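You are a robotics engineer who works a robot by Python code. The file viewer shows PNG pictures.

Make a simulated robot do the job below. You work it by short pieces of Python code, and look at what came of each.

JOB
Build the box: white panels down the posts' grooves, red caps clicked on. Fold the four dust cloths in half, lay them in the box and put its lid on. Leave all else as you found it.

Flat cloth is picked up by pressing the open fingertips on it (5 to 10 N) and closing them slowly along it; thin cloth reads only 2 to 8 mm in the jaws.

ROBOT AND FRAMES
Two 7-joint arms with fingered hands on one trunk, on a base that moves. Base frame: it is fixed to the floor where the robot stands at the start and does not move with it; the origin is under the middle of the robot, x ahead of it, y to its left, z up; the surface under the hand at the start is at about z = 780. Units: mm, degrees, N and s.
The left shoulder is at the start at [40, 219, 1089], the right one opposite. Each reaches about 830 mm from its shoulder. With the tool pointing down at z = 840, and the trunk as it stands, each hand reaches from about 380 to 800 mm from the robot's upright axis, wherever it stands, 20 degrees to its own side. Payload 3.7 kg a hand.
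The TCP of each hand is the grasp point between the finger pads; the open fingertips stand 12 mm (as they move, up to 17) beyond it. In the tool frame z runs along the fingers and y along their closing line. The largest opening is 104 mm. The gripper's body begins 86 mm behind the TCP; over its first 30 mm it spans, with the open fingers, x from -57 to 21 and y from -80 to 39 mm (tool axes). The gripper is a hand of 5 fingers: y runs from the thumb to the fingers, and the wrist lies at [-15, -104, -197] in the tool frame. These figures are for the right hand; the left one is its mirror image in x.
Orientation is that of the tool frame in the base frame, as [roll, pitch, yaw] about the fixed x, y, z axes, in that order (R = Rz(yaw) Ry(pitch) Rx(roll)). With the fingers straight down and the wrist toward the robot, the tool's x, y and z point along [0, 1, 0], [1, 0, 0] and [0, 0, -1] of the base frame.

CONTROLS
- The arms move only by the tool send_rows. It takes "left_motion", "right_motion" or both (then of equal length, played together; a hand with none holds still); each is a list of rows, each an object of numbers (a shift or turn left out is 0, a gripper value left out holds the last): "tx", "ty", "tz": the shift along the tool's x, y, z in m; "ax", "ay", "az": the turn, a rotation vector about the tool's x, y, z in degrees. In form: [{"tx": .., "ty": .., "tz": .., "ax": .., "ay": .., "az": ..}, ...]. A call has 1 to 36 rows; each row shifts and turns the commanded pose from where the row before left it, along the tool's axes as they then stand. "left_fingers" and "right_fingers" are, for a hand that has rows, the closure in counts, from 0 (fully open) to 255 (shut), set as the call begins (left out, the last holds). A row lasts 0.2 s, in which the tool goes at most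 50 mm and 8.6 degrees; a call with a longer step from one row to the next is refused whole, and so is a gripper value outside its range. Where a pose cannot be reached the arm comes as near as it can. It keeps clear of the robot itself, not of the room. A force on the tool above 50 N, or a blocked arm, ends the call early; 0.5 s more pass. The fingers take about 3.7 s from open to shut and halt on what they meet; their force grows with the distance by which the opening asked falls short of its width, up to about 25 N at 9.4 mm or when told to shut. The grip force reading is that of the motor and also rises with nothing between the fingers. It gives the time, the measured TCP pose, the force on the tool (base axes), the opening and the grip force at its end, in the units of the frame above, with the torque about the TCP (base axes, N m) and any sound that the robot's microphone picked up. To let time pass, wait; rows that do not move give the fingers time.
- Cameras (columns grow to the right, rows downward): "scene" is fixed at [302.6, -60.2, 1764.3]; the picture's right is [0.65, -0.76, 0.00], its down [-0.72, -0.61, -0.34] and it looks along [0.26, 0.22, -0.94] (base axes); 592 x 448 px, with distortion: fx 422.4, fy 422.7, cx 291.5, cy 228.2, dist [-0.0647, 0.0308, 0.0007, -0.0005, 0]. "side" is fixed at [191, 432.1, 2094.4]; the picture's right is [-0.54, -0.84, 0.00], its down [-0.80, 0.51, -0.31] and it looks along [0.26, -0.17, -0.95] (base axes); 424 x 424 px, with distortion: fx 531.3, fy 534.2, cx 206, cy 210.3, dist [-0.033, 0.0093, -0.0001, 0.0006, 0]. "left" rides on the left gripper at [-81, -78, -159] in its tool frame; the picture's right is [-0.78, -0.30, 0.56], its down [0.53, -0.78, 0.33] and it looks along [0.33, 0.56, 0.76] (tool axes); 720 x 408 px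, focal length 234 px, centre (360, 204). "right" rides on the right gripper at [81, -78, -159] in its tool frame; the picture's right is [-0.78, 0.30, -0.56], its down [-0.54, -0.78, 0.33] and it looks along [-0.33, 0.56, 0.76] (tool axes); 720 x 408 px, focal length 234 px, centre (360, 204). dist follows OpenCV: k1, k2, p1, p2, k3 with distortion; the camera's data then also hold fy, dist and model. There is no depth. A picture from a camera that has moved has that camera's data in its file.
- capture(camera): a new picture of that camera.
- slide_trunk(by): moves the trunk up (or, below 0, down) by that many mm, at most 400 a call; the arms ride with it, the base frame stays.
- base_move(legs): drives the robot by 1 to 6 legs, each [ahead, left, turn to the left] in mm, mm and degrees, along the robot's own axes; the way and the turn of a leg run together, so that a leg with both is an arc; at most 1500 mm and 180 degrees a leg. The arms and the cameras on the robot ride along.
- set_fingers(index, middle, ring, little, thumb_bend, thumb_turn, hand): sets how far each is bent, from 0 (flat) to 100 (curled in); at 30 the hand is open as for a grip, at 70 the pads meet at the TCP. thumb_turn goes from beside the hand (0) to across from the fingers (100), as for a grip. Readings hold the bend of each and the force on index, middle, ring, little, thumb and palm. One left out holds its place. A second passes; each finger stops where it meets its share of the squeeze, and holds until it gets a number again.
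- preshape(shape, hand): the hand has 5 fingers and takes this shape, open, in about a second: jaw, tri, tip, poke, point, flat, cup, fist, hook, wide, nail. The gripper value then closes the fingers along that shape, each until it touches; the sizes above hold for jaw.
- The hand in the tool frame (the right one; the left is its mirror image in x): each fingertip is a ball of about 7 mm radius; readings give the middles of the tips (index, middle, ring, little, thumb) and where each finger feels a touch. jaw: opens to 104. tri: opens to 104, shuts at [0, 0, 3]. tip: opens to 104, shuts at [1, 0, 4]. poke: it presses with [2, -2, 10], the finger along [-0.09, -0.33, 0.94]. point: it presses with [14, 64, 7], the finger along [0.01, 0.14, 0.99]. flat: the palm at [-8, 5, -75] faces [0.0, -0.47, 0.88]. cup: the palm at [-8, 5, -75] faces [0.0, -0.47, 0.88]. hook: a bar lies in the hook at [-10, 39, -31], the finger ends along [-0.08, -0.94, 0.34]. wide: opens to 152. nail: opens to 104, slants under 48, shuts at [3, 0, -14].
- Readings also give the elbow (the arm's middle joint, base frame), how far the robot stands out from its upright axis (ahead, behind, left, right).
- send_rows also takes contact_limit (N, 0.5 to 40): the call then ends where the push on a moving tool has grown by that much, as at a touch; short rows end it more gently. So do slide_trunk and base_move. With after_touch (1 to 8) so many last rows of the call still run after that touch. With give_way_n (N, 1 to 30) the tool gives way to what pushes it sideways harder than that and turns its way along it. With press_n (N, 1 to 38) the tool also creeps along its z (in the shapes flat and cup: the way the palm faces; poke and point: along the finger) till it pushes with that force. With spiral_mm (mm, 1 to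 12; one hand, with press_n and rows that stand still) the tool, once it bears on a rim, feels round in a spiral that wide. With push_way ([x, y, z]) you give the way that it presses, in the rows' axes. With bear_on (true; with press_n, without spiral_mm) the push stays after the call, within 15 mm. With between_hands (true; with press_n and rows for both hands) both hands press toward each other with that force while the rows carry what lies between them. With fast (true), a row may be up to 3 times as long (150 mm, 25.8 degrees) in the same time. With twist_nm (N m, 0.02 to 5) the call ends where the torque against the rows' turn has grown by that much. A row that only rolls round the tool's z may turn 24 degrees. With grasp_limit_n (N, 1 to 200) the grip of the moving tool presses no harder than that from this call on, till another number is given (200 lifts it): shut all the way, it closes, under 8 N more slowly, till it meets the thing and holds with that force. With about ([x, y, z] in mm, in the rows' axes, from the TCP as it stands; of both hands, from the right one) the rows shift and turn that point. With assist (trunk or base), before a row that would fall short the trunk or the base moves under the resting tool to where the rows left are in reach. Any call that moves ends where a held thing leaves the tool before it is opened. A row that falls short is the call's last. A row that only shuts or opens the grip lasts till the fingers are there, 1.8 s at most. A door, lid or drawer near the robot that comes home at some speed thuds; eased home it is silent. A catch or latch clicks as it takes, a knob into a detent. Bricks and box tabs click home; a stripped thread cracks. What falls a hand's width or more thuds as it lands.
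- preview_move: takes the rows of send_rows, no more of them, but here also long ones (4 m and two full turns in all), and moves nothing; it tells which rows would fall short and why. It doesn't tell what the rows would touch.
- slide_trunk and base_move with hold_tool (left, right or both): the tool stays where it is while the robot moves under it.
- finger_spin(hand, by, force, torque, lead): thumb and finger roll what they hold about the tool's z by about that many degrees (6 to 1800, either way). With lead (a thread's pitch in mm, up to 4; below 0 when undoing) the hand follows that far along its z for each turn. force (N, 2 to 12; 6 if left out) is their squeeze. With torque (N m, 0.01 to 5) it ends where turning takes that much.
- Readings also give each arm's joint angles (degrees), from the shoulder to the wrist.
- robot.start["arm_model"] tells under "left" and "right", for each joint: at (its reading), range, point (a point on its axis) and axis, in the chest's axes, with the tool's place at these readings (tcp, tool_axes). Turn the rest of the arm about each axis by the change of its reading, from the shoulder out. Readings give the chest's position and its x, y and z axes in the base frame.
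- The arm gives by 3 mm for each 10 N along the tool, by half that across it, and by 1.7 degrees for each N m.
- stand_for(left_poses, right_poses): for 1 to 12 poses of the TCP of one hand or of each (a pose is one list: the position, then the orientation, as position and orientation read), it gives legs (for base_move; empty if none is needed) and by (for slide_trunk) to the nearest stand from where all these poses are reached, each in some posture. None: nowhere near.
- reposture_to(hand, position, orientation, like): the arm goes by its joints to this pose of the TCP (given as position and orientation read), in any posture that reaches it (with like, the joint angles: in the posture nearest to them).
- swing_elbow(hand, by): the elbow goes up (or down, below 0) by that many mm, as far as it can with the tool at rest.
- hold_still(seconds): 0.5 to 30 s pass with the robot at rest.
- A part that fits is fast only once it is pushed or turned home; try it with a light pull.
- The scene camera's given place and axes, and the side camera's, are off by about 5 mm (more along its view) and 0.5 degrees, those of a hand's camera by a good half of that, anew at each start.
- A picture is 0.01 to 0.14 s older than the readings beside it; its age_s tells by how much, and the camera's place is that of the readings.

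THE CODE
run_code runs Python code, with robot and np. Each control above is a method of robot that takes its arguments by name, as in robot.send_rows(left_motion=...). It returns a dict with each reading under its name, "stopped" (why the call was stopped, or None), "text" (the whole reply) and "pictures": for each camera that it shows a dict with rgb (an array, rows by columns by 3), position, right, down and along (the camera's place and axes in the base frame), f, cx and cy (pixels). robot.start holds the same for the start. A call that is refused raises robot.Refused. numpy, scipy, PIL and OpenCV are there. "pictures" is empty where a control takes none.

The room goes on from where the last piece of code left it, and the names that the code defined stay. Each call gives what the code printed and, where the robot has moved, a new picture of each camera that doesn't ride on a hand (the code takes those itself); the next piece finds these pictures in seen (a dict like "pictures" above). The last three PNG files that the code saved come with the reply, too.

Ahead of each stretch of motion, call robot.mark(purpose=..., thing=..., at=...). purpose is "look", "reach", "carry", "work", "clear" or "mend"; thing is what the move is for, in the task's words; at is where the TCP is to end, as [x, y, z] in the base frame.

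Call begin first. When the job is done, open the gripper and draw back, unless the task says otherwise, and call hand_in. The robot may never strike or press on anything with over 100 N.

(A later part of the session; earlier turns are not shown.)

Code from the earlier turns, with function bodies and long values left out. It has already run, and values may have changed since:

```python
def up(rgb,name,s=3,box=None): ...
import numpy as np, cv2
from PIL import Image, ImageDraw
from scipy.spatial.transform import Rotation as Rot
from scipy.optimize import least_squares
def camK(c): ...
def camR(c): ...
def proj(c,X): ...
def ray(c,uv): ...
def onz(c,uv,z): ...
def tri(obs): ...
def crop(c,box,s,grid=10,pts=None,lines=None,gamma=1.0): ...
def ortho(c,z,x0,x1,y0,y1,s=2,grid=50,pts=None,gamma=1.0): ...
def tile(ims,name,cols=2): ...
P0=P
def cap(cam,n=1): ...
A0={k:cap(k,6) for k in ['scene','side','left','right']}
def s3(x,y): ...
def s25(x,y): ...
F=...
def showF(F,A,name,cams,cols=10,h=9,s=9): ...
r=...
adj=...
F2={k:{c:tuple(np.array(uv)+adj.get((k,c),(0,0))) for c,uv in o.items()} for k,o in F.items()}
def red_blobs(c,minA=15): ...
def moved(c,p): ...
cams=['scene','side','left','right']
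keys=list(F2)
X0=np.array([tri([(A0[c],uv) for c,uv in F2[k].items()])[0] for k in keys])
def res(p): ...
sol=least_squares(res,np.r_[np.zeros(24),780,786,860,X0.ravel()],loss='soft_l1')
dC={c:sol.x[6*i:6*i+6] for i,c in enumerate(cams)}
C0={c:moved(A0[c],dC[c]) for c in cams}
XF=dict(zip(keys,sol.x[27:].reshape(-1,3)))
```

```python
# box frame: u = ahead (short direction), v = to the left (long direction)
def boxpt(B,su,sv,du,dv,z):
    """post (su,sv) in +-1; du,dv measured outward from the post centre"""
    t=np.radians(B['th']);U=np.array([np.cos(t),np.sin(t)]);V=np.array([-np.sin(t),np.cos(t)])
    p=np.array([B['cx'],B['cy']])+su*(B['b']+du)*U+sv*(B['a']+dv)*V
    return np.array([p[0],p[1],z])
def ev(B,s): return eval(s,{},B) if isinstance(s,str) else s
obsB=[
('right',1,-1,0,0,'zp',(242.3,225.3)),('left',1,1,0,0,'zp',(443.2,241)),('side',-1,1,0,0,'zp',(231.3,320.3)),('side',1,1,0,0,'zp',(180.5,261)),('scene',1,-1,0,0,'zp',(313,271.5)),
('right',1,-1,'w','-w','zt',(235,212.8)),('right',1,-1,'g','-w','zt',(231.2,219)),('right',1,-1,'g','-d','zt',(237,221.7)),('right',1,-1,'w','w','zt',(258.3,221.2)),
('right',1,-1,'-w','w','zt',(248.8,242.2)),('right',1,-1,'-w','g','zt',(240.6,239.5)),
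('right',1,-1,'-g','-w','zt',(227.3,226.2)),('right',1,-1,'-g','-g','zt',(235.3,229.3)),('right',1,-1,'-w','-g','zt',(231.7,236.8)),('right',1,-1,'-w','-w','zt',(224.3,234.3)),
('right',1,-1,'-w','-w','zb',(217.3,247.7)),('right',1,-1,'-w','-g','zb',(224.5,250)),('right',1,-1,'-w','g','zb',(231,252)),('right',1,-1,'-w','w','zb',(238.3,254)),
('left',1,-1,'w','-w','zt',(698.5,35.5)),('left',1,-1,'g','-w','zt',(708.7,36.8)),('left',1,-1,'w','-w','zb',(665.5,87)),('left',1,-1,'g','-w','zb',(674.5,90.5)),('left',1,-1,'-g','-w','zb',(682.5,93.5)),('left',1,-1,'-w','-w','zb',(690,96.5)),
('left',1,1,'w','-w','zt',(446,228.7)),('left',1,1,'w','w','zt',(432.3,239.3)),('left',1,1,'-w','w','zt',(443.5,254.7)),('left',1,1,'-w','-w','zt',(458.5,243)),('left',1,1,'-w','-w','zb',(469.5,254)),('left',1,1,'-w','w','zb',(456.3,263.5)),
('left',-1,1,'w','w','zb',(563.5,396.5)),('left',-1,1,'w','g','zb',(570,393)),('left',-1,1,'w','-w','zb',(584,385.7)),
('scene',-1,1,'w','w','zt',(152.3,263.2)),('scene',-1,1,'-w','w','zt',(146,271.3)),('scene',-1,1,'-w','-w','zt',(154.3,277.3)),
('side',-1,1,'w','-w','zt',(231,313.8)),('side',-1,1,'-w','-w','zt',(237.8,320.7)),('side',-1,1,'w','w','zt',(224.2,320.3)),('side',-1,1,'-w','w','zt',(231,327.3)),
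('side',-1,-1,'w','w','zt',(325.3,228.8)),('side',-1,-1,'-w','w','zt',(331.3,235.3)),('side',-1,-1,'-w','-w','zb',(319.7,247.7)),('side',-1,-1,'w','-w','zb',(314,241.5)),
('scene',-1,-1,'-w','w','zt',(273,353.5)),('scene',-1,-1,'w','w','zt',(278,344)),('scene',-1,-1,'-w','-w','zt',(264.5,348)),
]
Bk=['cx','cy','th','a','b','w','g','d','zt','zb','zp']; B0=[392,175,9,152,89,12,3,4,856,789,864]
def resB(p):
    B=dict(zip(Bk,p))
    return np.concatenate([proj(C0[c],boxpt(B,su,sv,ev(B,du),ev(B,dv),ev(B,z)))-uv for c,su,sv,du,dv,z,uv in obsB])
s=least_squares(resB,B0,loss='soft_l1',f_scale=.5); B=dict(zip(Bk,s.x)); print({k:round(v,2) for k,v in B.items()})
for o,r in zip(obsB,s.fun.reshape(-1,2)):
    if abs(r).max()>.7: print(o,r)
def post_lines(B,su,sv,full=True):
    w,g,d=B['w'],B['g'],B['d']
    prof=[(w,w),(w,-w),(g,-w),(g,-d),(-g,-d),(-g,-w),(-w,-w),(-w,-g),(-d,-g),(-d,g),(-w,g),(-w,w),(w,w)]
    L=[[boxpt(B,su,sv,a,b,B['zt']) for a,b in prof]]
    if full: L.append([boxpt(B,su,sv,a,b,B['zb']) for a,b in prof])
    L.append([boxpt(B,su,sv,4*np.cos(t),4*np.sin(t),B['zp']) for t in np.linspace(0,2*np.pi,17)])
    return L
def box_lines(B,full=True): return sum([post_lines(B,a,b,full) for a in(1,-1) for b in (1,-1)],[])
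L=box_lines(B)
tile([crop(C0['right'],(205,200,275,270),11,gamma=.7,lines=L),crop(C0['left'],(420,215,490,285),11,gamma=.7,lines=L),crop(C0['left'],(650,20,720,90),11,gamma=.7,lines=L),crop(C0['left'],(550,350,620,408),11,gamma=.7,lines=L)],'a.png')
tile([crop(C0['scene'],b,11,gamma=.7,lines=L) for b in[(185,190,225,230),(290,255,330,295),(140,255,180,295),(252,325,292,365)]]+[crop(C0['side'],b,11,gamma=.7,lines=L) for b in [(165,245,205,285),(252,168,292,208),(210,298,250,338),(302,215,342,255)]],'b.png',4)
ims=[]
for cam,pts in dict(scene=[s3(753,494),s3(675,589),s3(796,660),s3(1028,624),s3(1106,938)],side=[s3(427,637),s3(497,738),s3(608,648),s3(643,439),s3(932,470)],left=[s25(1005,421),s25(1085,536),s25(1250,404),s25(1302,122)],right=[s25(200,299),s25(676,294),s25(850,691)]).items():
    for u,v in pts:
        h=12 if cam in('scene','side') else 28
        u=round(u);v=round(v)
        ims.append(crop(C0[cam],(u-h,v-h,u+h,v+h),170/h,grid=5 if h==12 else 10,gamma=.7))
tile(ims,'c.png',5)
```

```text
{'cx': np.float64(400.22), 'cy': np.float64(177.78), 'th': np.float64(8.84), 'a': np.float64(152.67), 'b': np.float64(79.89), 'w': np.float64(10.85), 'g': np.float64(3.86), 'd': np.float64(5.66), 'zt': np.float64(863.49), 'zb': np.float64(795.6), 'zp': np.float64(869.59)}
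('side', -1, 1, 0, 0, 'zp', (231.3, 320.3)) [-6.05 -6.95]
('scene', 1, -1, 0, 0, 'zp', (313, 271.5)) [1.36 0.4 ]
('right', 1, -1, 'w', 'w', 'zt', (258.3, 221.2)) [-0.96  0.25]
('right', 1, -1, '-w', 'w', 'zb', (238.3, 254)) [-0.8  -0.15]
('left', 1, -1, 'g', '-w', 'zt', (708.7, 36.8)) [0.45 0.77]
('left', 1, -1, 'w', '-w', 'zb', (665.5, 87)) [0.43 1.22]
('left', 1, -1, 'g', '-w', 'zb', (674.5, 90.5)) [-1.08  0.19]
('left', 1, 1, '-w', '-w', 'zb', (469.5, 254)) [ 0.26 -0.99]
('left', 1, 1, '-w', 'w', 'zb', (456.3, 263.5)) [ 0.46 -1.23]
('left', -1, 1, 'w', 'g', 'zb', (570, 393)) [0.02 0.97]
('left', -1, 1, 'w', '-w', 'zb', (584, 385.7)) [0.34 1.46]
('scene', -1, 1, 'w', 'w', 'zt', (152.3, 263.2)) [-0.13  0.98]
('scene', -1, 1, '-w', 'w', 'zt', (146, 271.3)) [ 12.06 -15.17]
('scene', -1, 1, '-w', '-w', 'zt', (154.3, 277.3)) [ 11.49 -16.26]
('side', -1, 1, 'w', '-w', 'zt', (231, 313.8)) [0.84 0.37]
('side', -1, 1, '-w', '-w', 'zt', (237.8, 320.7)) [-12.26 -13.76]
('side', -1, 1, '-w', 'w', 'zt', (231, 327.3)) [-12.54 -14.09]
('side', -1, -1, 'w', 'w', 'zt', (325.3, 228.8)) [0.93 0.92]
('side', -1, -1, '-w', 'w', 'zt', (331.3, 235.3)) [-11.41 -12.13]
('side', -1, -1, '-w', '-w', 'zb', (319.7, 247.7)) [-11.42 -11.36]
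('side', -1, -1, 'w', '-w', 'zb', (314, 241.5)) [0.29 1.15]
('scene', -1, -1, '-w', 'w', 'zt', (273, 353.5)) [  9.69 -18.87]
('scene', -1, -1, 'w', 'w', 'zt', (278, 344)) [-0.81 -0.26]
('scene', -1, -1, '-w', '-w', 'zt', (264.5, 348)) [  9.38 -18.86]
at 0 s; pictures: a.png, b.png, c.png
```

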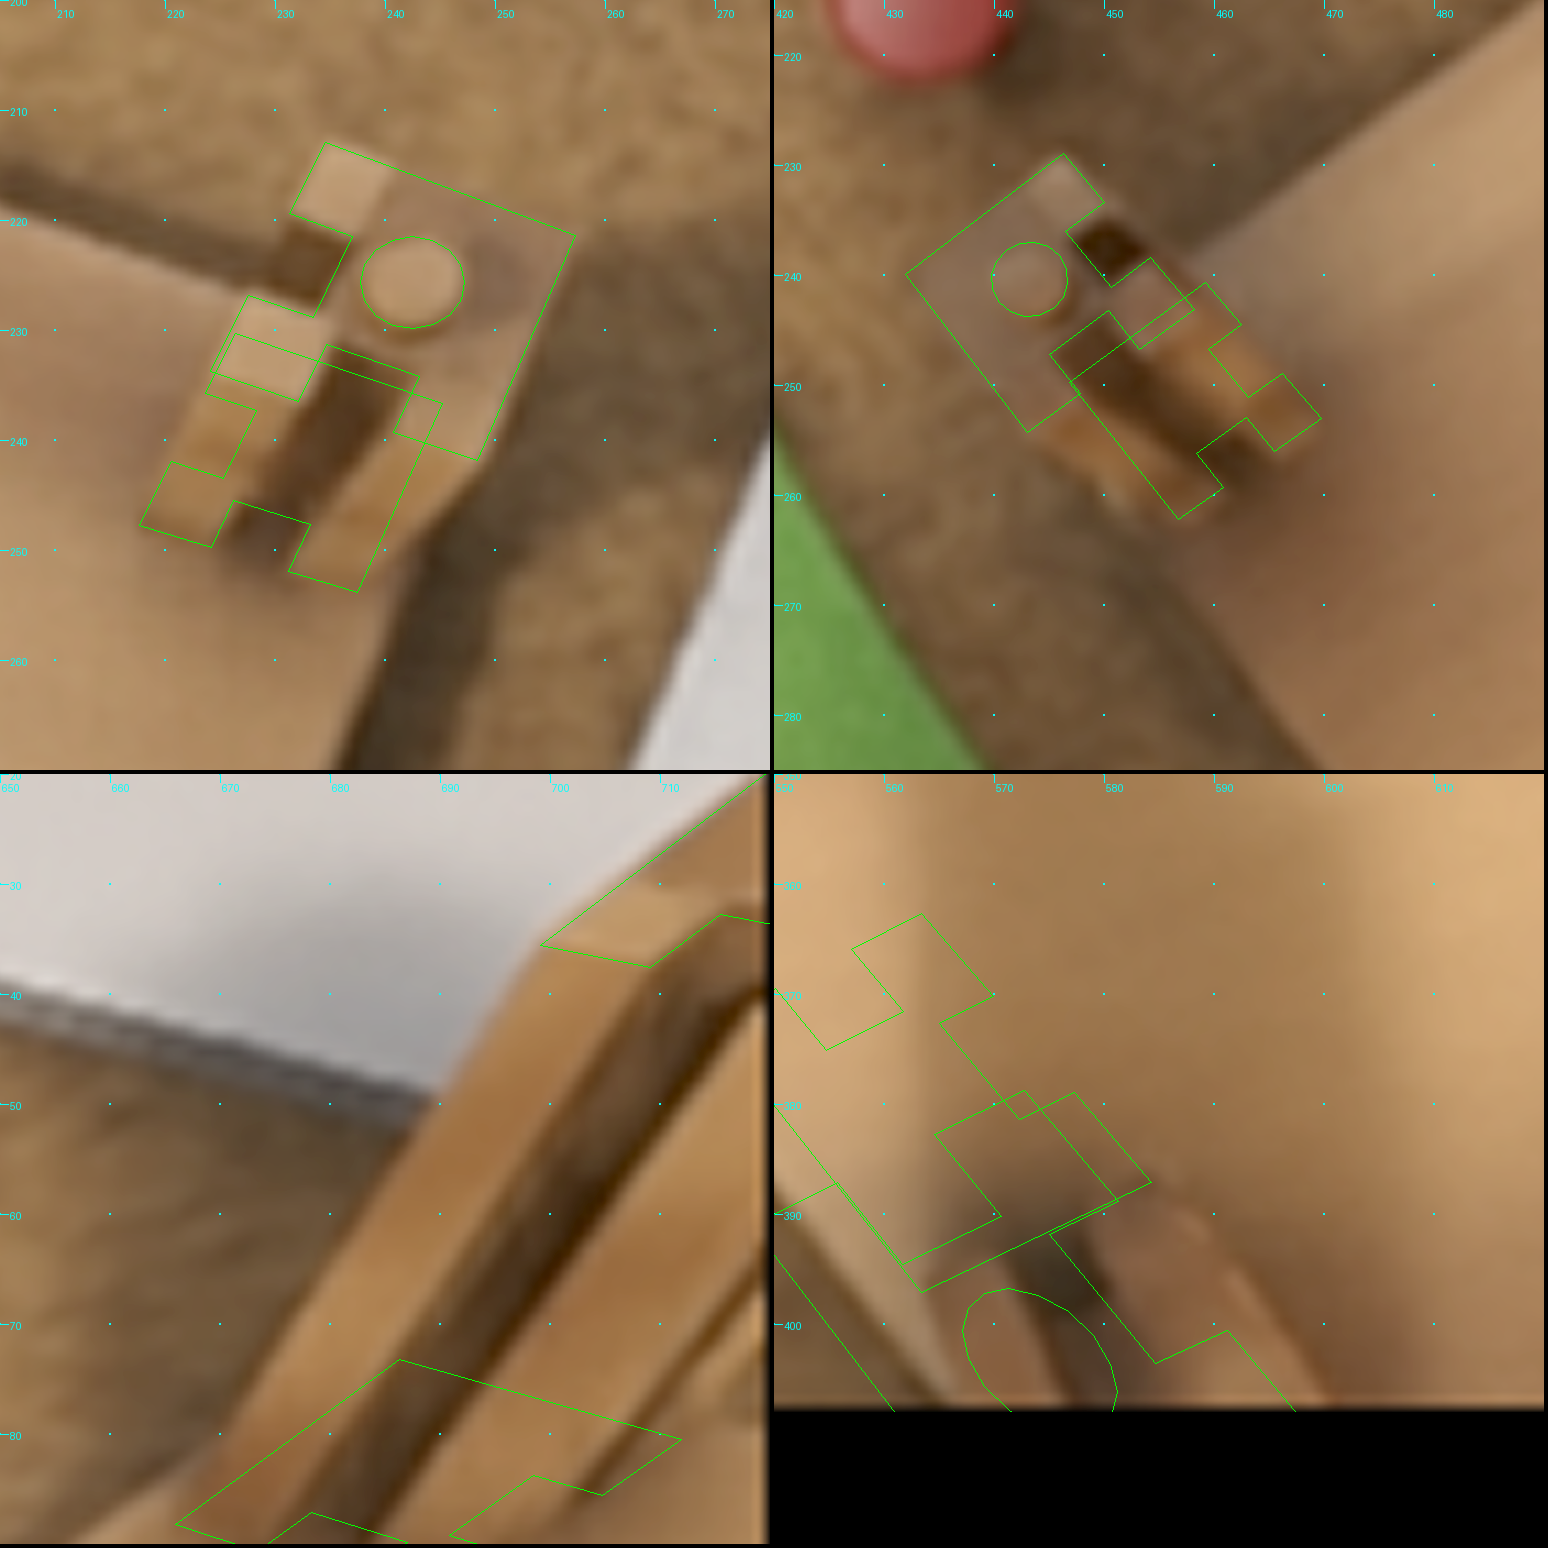

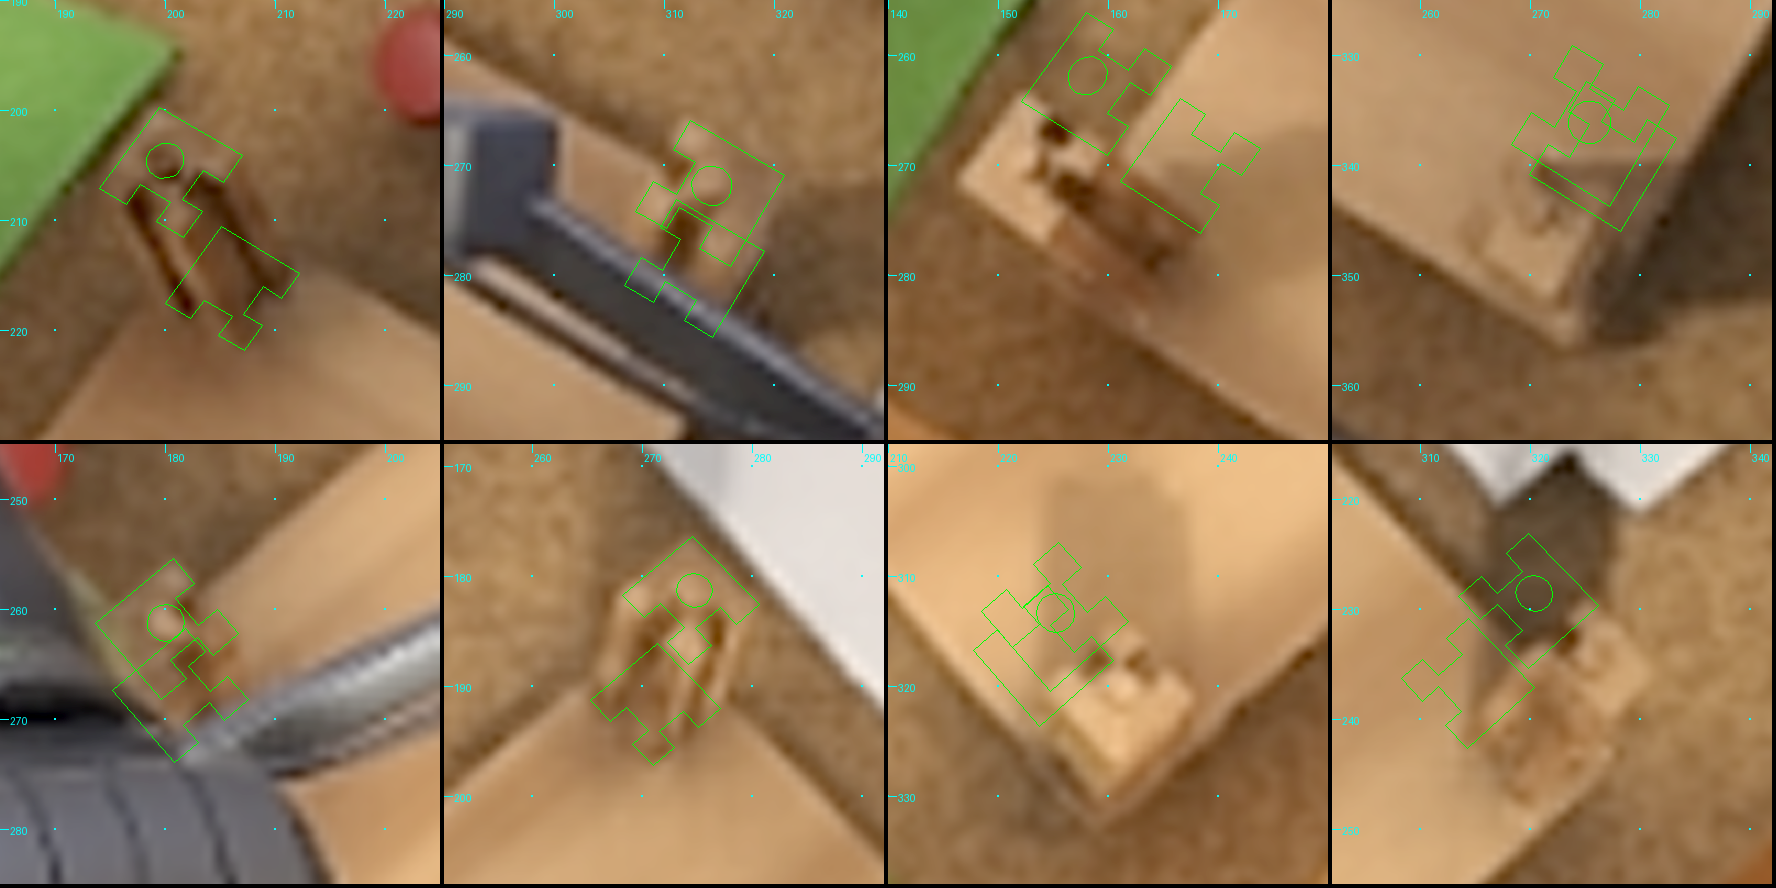

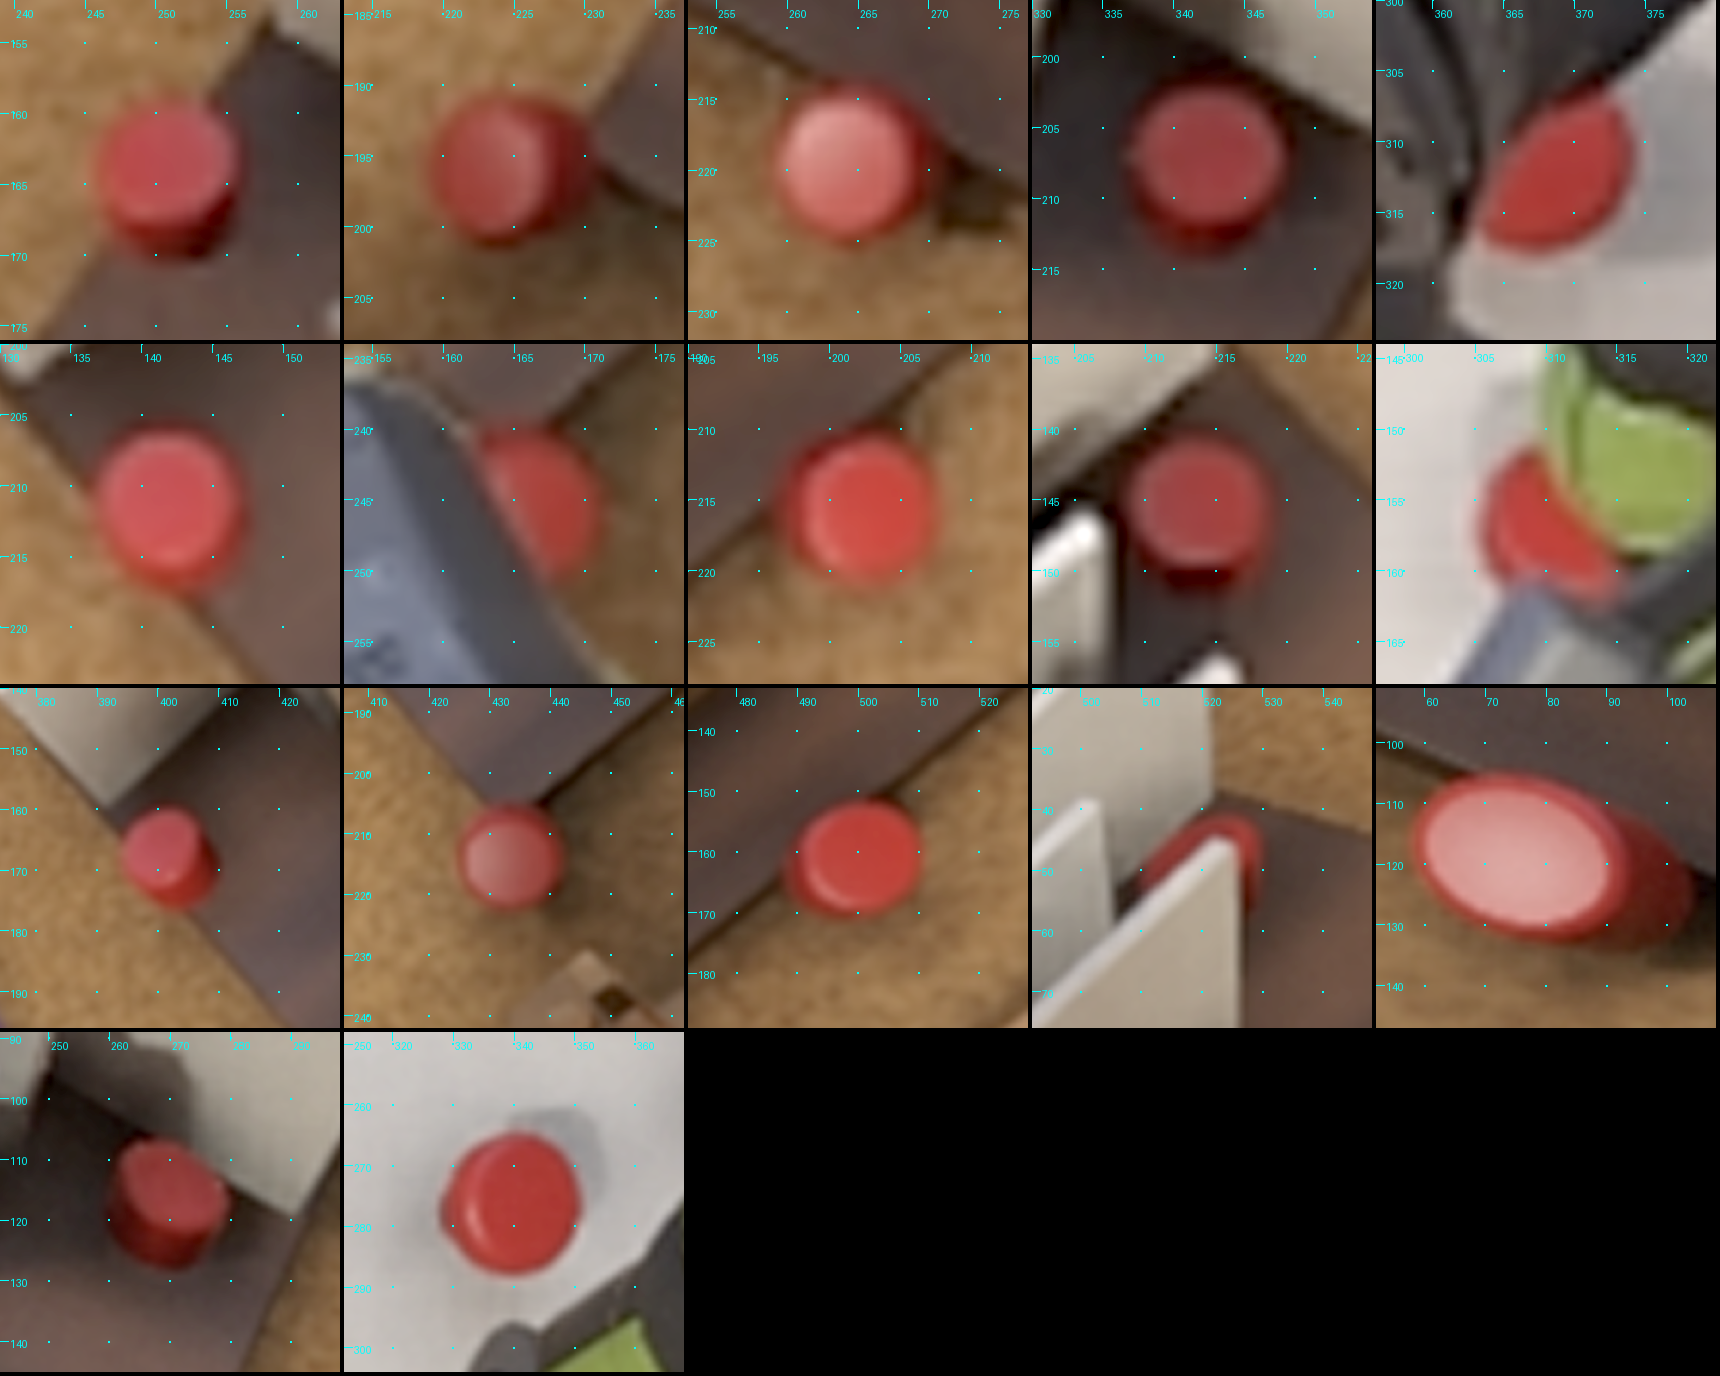

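```python
neg=lambda s: s if s==0 else (s[1:] if s[0]=='-' else '-'+s)
obsB=[(c,su,sv,(neg(du) if su<0 else du),dv,z,uv) for c,su,sv,du,dv,z,uv in obsB]
s=least_squares(resB,B0,loss='soft_l1',f_scale=.5); B=dict(zip(Bk,map(float,s.x))); print({k:round(v,2) for k,v in B.items()})
for o,r in zip(obsB,s.fun.reshape(-1,2)):
    if abs(r).max()>.8: print(o,r)
L=box_lines(B)
tile([crop(C0['scene'],b,11,gamma=.7,lines=L) for b in[(185,190,225,230),(290,255,330,295),(140,255,180,295),(252,325,292,365)]]+[crop(C0['side'],b,11,gamma=.7,lines=L) for b in [(165,245,205,285),(252,168,292,208),(210,298,250,338),(302,215,342,255)]],'b.png',4)
# cap tops
capobs=[dict(scene=(250.7,163.5),side=(141.8,210.9),left=(400.3,166.1)),
dict(scene=(223.5,195.8),left=(433.7,214),side=(166.5,245.7)),
dict(scene=(264,219.5),side=(202.9,215.7),left=(500.2,160.3),right=(75.3,118.8)),
dict(scene=(342.4,206.8),side=(213.7,145.3),right=(270.5,114.2)),
dict(scene=(368.8,312.3),side=(311,157),right=(340.6,276.2))]
capX=[]
for o in capobs:
    X,r=tri([(C0[c],uv) for c,uv in o.items()]); capX.append(X); print(X,r)
def redness(rgb):
    f=rgb.astype(float); return (f[...,0]-f[...,1]*1.0-np.maximum(f[...,1]-f[...,2],0)*1.2)/(f[...,0]+25)
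def cyl_lines(X,ax,R,h,n=32):
    ax=np.array(ax,float);ax/=np.linalg.norm(ax); e1=np.cross(ax,[0,1,0]);e1/=np.linalg.norm(e1);e2=np.cross(ax,e1)
    t=np.linspace(0,2*np.pi,n+1); ring=R*(np.outer(np.cos(t),e1)+np.outer(np.sin(t),e2))
    return [X+ring,X-ax*h+ring]
ims=[]
for X,o in zip(capX,capobs):
    for cam in cams:
        if cam in o:
            u,v=o[cam];h=12 if cam in('scene','side') else 28
            u=round(u);v=round(v)
            ims.append(crop(C0[cam],(u-h,v-h,u+h,v+h),170/h,grid=5 if h==12 else 10,gamma=.7,lines=cyl_lines(X,[0,0,1],13,20)))
tile(ims,'c.png',5)
```

```text
{'cx': 389.94, 'cy': 176.0, 'th': 8.98, 'a': 152.75, 'b': 90.03, 'w': 11.09, 'g': 3.83, 'd': 5.72, 'zt': 863.83, 'zb': 796.42, 'zp': 870.3}
('scene', 1, -1, 0, 0, 'zp', (313, 271.5)) [1.41 0.29]
('left', 1, -1, 'g', '-w', 'zb', (674.5, 90.5)) [-0.96 -0.2 ]
('left', 1, 1, 'w', 'w', 'zt', (432.3, 239.3)) [-0.45  1.04]
('left', -1, 1, '-w', 'w', 'zb', (563.5, 396.5)) [-0.91 -0.29]
('scene', -1, 1, 'w', 'w', 'zt', (146, 271.3)) [0.34 0.83]
('side', -1, -1, 'w', 'w', 'zt', (331.3, 235.3)) [1.19 0.39]
('scene', -1, -1, 'w', 'w', 'zt', (273, 353.5)) [-0.74 -0.92]
('scene', -1, -1, '-w', 'w', 'zt', (278, 344)) [-0.08 -0.85]
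('scene', -1, -1, 'w', '-w', 'zt', (264.5, 348)) [-1.32 -1.16]
[632.58 350.65 804.71] [ 0.08 -0.11  0.11  0.04 -0.02  0.05]
[522.24 343.56 798.88] [ 0.1   0.34 -0.28 -0.13  0.13  0.18]
[540.86 224.44 798.06] [ 0.16  0.1   0.06  0.04  0.22  0.36  0.1  -0.31]
[689.75  97.   803.74] [ 0.32 -0.04  0.19 -0.12 -0.28 -0.02]
[ 526.44 -107.22  796.58] [ 0.16 -0.38  0.64 -0.25 -0.35  0.03]
at 0 s; pictures: b.png, c.png
```

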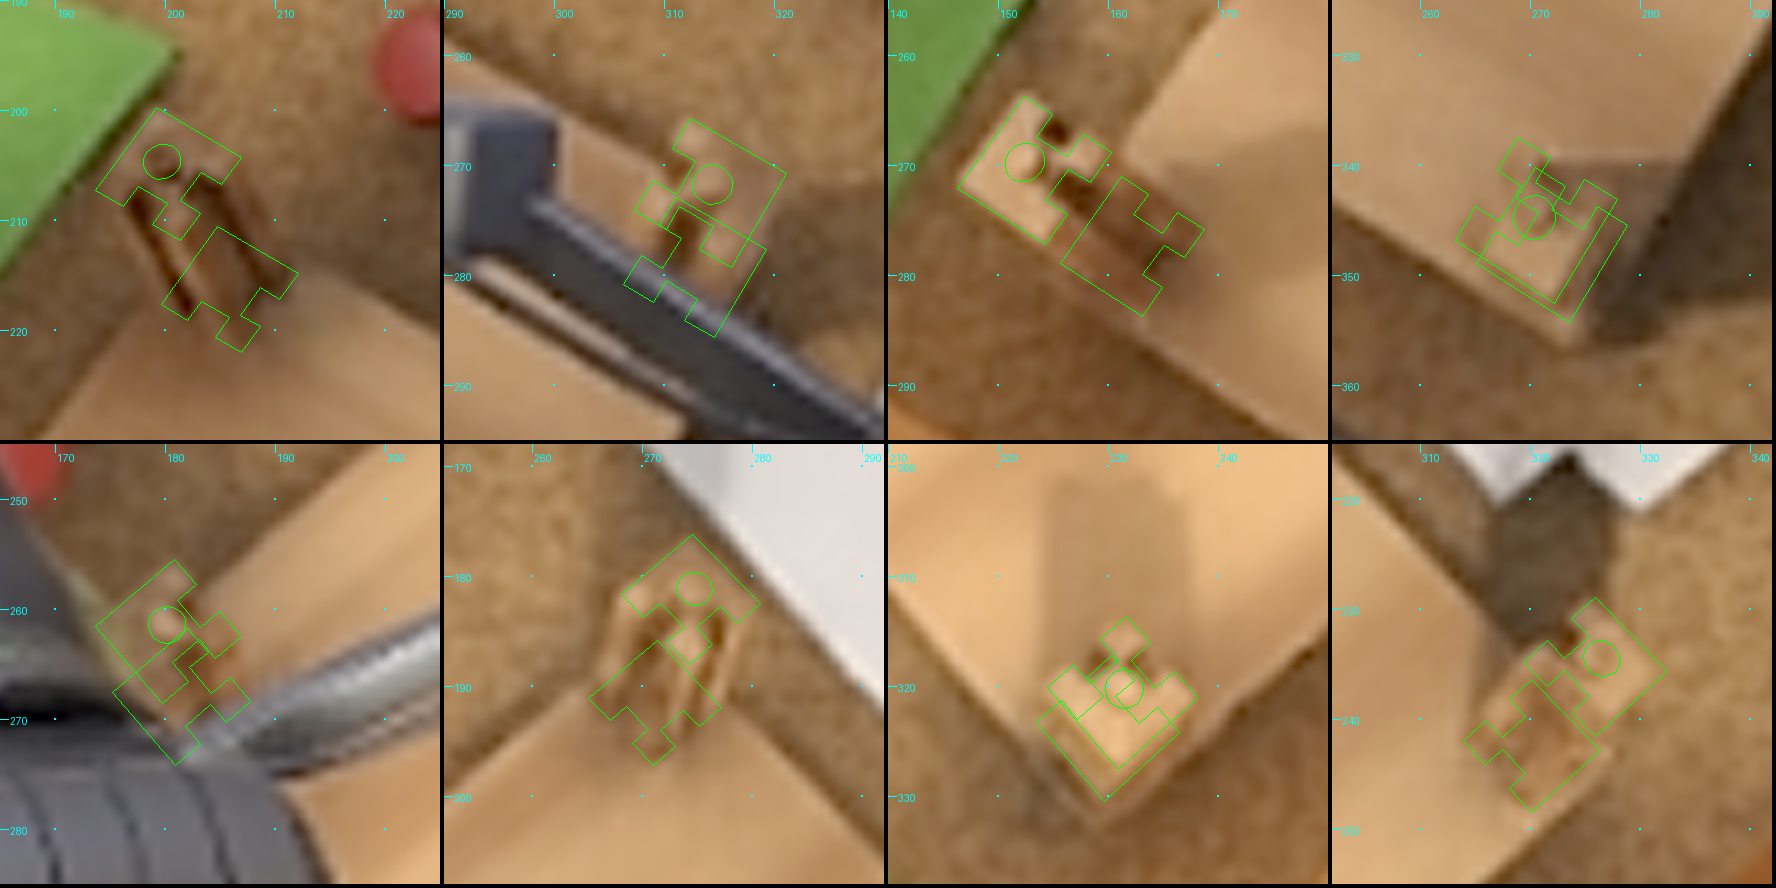

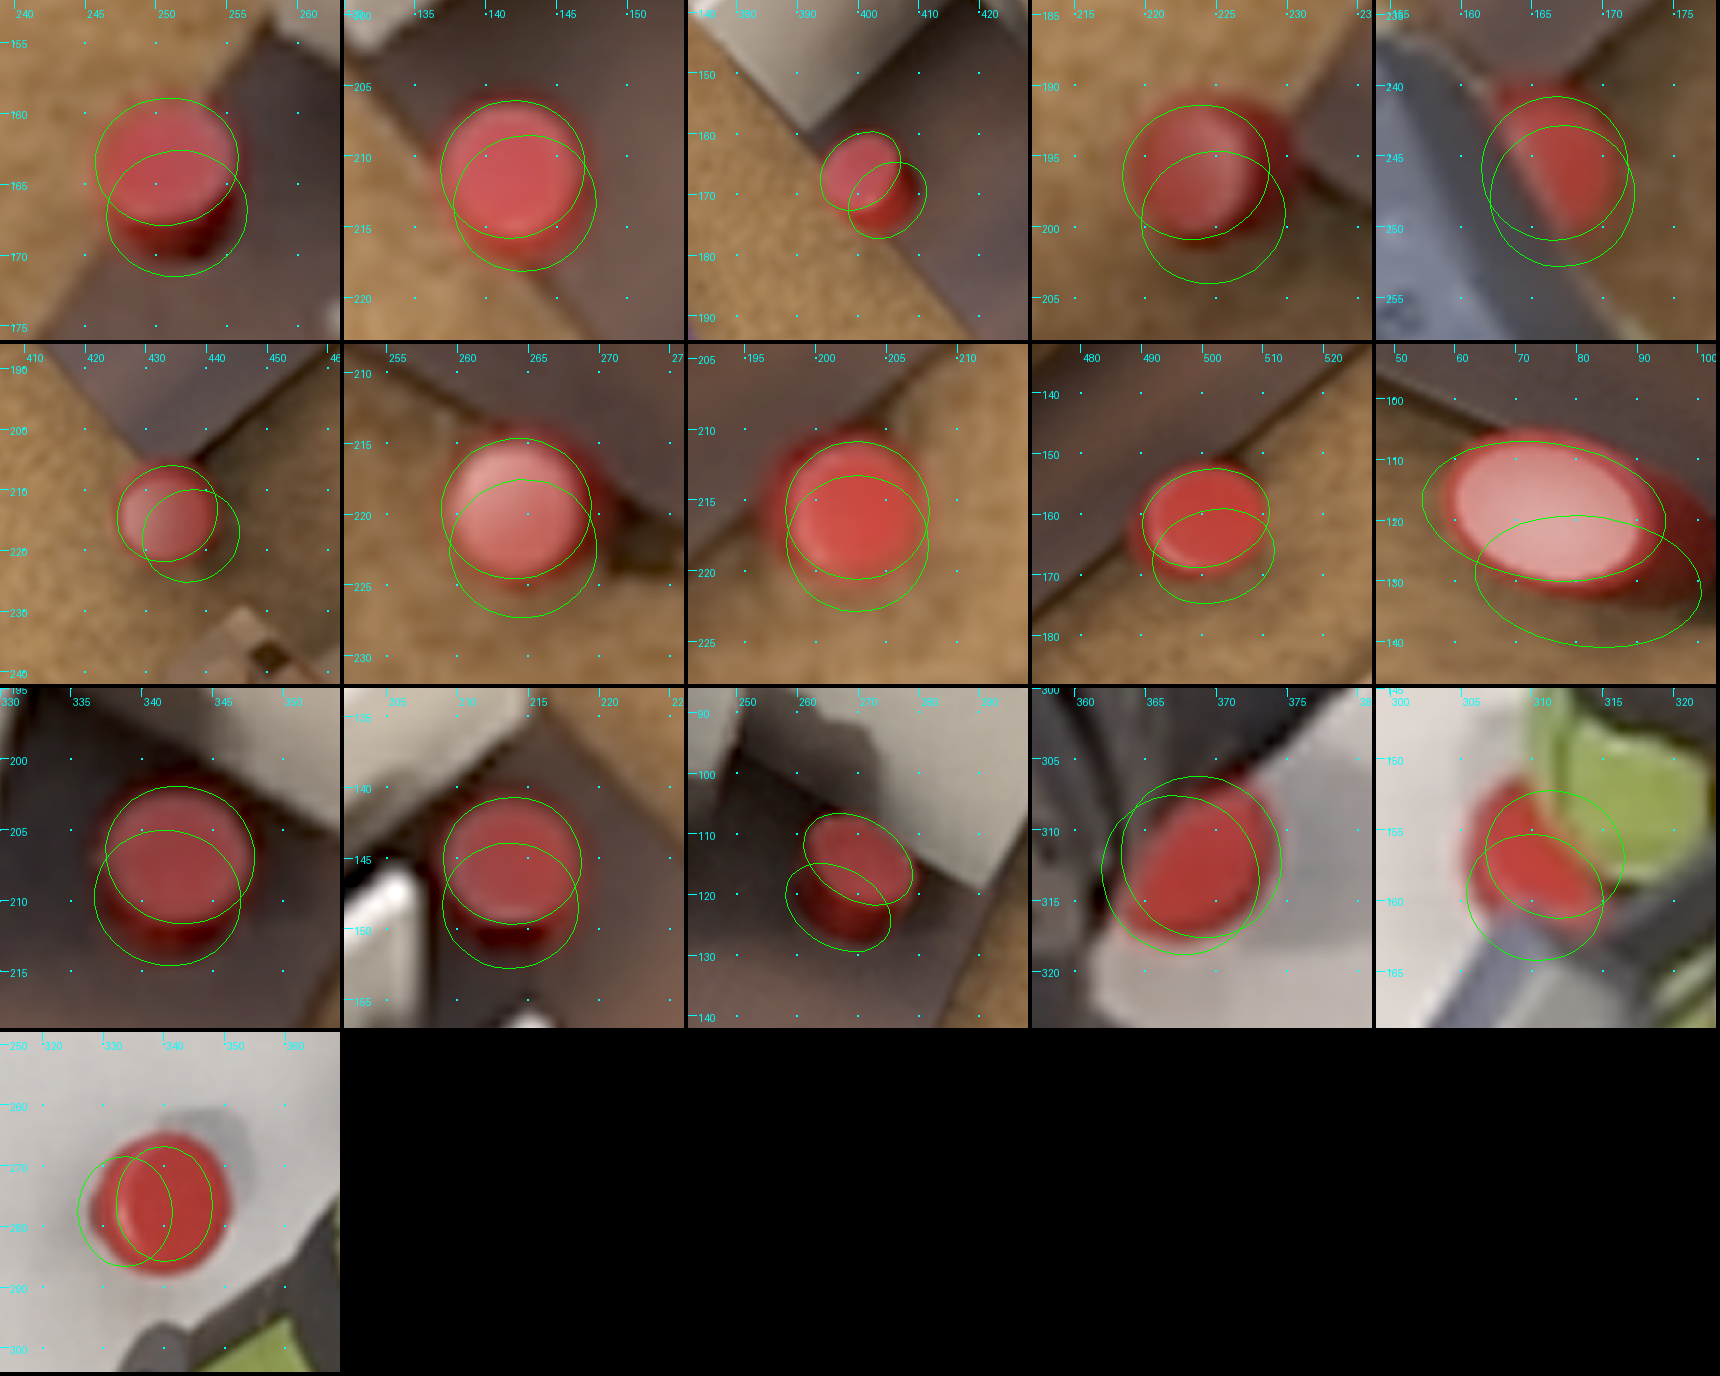

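```python
lib2=r'''
AM=robot.start['arm_model']
def RM(o): return Rot.from_euler('xyz',o,degrees=True).as_matrix()
def EU(R): return Rot.from_matrix(R).as_euler('xyz',degrees=True)
def Rz(a): return Rot.from_euler('z',a,degrees=True).as_matrix()
R_DOWN=np.array([[0,1,0],[1,0,0],[0,0,-1.]])
def down(h,pitch=0,roll=0):
    """fingers down, thumb->fingers heading h; pitch about tool x, roll about tool y"""
    return Rz(h)@R_DOWN@Rot.from_euler('x',pitch,degrees=True).as_matrix()@Rot.from_euler('y',roll,degrees=True).as_matrix()
def rodr(a,t):
    K=np.array([[0,-a[2],a[1]],[a[2],0,-a[0]],[-a[1],a[0],0]]); return np.eye(3)+np.sin(t)*K+(1-np.cos(t))*K@K
_M={}
for h in('left','right'):
    m=AM[h]; ax=np.array(m['axis']);ax/=np.linalg.norm(ax,axis=1)[:,None]
    u,s_,vt=np.linalg.svd(np.array(m['tool_axes']).T)
    _M[h]=(np.array(m['at']),np.array(m['point']),ax,np.array(m['tcp']),u@vt,np.array(m['range']))
def fk(h,q,jac=False):
    at,pt,ax,tcp,R0,rng=_M[h]; R=np.eye(3);t=np.zeros(3);P=[];A=[]
    for i in range(7):
        p=R@pt[i]+t;a=R@ax[i];P.append(p);A.append(a)
        Ri=rodr(a,np.radians(q[i]-at[i])); R=Ri@R; t=Ri@(t-p)+p
    x=R@tcp+t
    if jac:
        P=np.array(P);A=np.array(A); return x,R@R0,P,np.vstack([np.cross(A,x-P).T,A.T*200])
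    return x,R@R0,np.array(P)
def ik(h,x,R,q0,it=80,marg=4):
    rng=_M[h][5]; q=np.array(q0,float); lo=rng[:,0]+marg;hi=rng[:,1]-marg; mid=rng.mean(1);half=(rng[:,1]-rng[:,0])/2
    for k in range(it):
        p,Rc,P,J=fk(h,q,True); e=np.r_[x-p,200*Rot.from_matrix(R@Rc.T).as_rotvec()]
        n=np.linalg.norm(e)
        if n<.2 and k>12: break
        if n>60:e*=60/n
        W=np.ones(7)
        for rep in range(3):
            Jw=J*W; Ji=Jw.T@np.linalg.inv(Jw@Jw.T+25*np.eye(6)); g=-((q-mid)/half)**5*0.15*(k<it-15)
            dq=W*(Ji@e+(np.eye(7)-Ji@Jw)@g); qn=q+np.degrees(dq); bad=((qn<lo)|(qn>hi))&(W>0)
            if not bad.any(): break
            W[bad]=0
        q=np.clip(qn,lo,hi)
    p,Rc,P=fk(h,q); err=np.linalg.norm(np.r_[x-p,200*Rot.from_matrix(R@Rc.T).as_rotvec()])
    return q,err,P
def tochest(stand,x,R):
    Rb=Rz(stand[2]); return Rb.T@(np.array(x,float)-[stand[0],stand[1],stand[3]]),Rb.T@R
'''
open('lib2.py','w').write(lib2); exec(lib2)
S=robot.start
th=9.0
def T(u,v,z): return Rz(th)@np.array([u,v,z],float)
def UV(x): return Rz(th).T@np.array(x,float)
print('box',UV([B['cx'],B['cy'],0]))
for i in '1234': print(i,UV((XF[f'p{i}L']+XF[f'p{i}R'])/2))
for X in capX: print('cap',UV(X))
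for k in XF:
    if k[:3] in('pur','grn','pnk','blu','lid','tab','rac'): print(k,UV(XF[k]))
def prev(hand,poses,cur=None):
    rows=[];p=np.array(S[hand+'_position']);R=RM(S[hand+'_orientation'])
    for x,Rn in poses:
        d=R.T@(np.array(x)-p)/1000; a=np.degrees(Rot.from_matrix(R.T@Rn).as_rotvec())
        rows.append(dict(tx=d[0],ty=d[1],tz=d[2],ax=a[0],ay=a[1],az=a[2])); p=np.array(x);R=Rn
    return robot.preview_move(**{hand+'_motion':[{k:float(v) for k,v in r.items()} for r in rows]})
print(prev('right',[(T(651,105,930),down(9)),(T(651,105,845),down(9)),(T(651,105,950),down(9)),(T(413,-40,950),down(99)),(T(413,-40,850),down(99))])['text'])
print(prev('right',[(T(763,105,930),down(9)),(T(763,105,845),down(9)),(T(763,105,950),down(9)),(T(503,113,950),down(9)),(T(323,113,950),down(9)),(T(323,113,850),down(9))])['text'])
print(prev('left',[(T(763,105,930),down(9)),(T(763,105,845),down(9)),(T(763,105,950),down(9)),(T(503,113,950),down(9)),(T(323,113,950),down(9)),(T(323,113,850),down(9))])['text'])
```

```text
box [412.67 112.83   0.  ]
1 [651.05 104.99 855.84]
2 [688.49 105.19 855.73]
3 [725.79 105.34 855.82]
4 [762.73 105.42 855.82]
cap [679.65 247.38 804.71]
cap [569.56 257.64 798.88]
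cap [569.31 137.07 798.06]
cap [696.44 -12.09 803.74]
cap [ 503.18 -188.25  796.58]
pur_FL [840.99 565.59 783.16]
pur_FR [839.02 318.1  783.3 ]
pur_NR [586.45 322.14 783.03]
pur_NL [588.15 571.72 783.04]
grn_FR [548.23 314.51 783.49]
grn_FL [550.13 562.93 785.38]
grn_NR [296.88 322.52 783.18]
grn_NL [299.26 569.61 782.86]
pnk_NR [585.04 613.89 781.14]
blu_FR [546.88 604.75 782.74]
blu_FL [550.79 856.64 783.34]
rack_NR [586.92 -44.71 785.34]
lid_a [641.22 -92.47 782.62]
lid_b [ 662.6  -115.81  782.7 ]
lid_c [ 655.9  -262.37  782.67]
lid_d [ 633.11 -283.99  782.67]
lid_f [ 340.11 -249.46  782.63]
lid_h [369.34 -81.57 782.65]
tab_FR [ 910.18 -291.    781.  ]
tab_NR [ 273.52 -295.69  781.03]
right hand would fall short: row 1, 2, 3, 4, 5 (row 1: joint 2 at its end (1 is at the shoulder); short by 28.0 mm and 1.0 degrees; another posture of the arm reaches the last pose; with assist the robot looks for a place from which the rows are in reach)
right fingertips at the last pose, as now bent (base frame): [[398.0, 81.0, 848.0], [415.0, 84.0, 847.0], [432.0, 87.0, 851.0], [447.0, 87.0, 870.0], [422.0, -34.0, 849.0]]
right hand would fall short: row 1, 2, 3, 4 (row 1: joint 2 at its end (1 is at the shoulder); short by 122.0 mm and 3.0 degrees; another posture of the arm reaches the last pose; with assist the robot looks for a place from which the rows are in reach)
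right fingertips at the last pose, as now bent (base frame): [[357.0, 176.0, 848.0], [360.0, 160.0, 847.0], [363.0, 143.0, 851.0], [363.0, 128.0, 870.0], [242.0, 152.0, 849.0]]
left hand would fall short: row 5, 6 (row 5: joint 4 at its end (1 is at the shoulder); short by 60.0 mm and 0.0 degrees; the last pose is in reach with the trunk moved by -200.0 mm; with assist the robot looks for a place from which the rows are in reach)
left fingertips at the last pose, as now bent (base frame): [[359.0, 164.0, 848.0], [357.0, 181.0, 847.0], [355.0, 198.0, 851.0], [350.0, 213.0, 870.0], [242.0, 152.0, 849.0]]
at 0 s; pictures: scene, side
```

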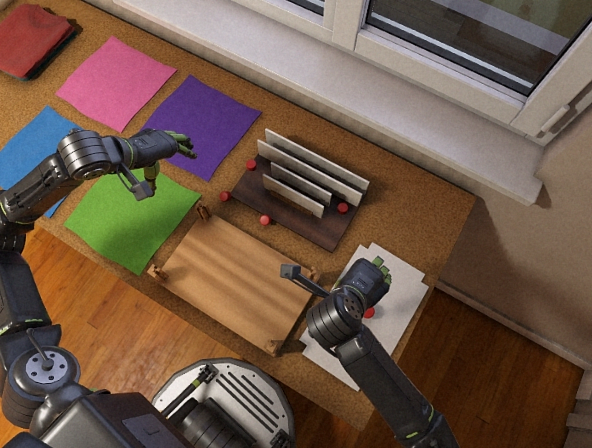

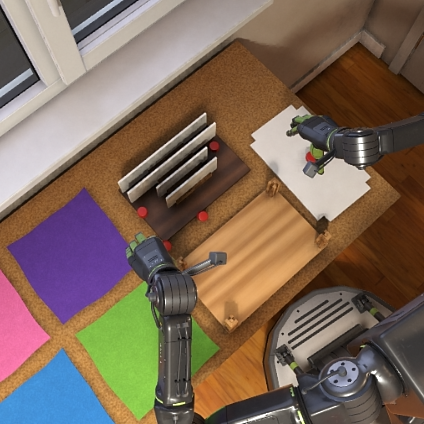

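```python
import time
def reachmap(h,head,z,chestz,xs,ys,q0=None,pitch=0):
    q0=np.array(S[h+'_joint angles']) if q0 is None else q0
    print(h,'head',head,'z',z,'chest',chestz); print('     '+''.join(f'{y:5d}' for y in ys))
    for x in xs:
        line=f'{x:5d}'
        for y in ys:
            q,e,P=ik(h,np.array([x,y,z-chestz]),down(head,pitch),q0,it=60,marg=2)
            rng=_M[h][5]; m=np.minimum(q-rng[:,0],rng[:,1]-q)
            line+=(f'  ok{"" if m.min()>8 else int(m.argmin()+1)}'.ljust(5) if e<1 else f'{-min(e,99):5.0f}')
        print(line)
t=time.time()
xs=[850,800,750,700,600,500,450,400,350,300]
for cz in (1088,1010):
    reachmap('left',0,850,cz,xs,[400,300,200,100,0,-100])
    reachmap('right',0,850,cz,xs,[100,0,-100,-200,-300,-400])
print(time.time()-t)
```

```text
left head 0 z 850 chest 1088
       400  300  200  100    0 -100
  850  -99  -80  -88  -84  -97  -99
  800  -74  -44  -35  -51  -61  -99
  750  -22   -4  ok    -5  -33  -53
  700  ok   ok   ok   ok   ok   -29
  600  ok   ok   ok   ok   ok   ok 
  500  ok   ok   ok   ok   ok   ok 
  450  ok   ok   ok   ok   ok   ok 
  400  ok   ok   ok4  ok   ok6  ok 
  350  ok   -23  -40   -4  ok   ok 
  300  ok4  -44  -66  -51  ok4  ok 
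right head 0 z 850 chest 1088
       100    0 -100 -200 -300 -400
  850  -99  -99  -99  -78  -87  -99
  800  -99  -72  -42  -42  -68  -75
  750  -65  -36   -5  ok7  -31  -41
  700  -35  ok   ok   ok   ok   -24
  600  ok   ok   ok   ok   ok   ok 
  500  ok   ok   ok   ok   ok   ok 
  450  ok   ok   ok   ok   ok   ok 
  400  ok   ok   ok   ok4  ok   ok 
  350  ok   ok   -36  -21  -22  ok 
  300  ok   ok4  -62  -85  -40  ok4
left head 0 z 850 chest 1010
       400  300  200  100    0 -100
  850  -99  -77  -77  -77  -99  -99
  800  -64  -39  -44  -43  -57  -94
  750  -29   -4  ok    -5  -25  -68
  700  ok   ok   ok   ok   ok   -22
  600  ok   ok   ok   ok   ok   ok 
  500  ok   ok   ok   ok   ok   ok 
  450  ok   ok   ok   ok   ok   ok 
  400  ok   ok   ok4  ok   ok   ok 
  350  ok    -6  -35   -6  ok   ok 
  300  ok4  -33  -59  -49  ok4  ok 
right head 0 z 850 chest 1010
       100    0 -100 -200 -300 -400
  850  -99  -99  -92  -73  -91  -99
  800  -90  -64  -54  -37  -99  -74
  750  -57  -28   -6  ok7  -27  -99
  700  -26  ok   ok   ok   ok   -15
  600  ok   ok   ok   ok   ok   ok 
  500  ok   ok   ok   ok   ok   ok 
  450  ok   ok   ok   ok   ok   ok 
  400  ok   ok   ok   ok4  ok   ok 
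  350  ok   ok   -26  -49  -21  ok 
  300  ok   ok4  -56  -78  -38  ok4
3.067337989807129
at 0 s; pictures: none, as the robot has not moved
```

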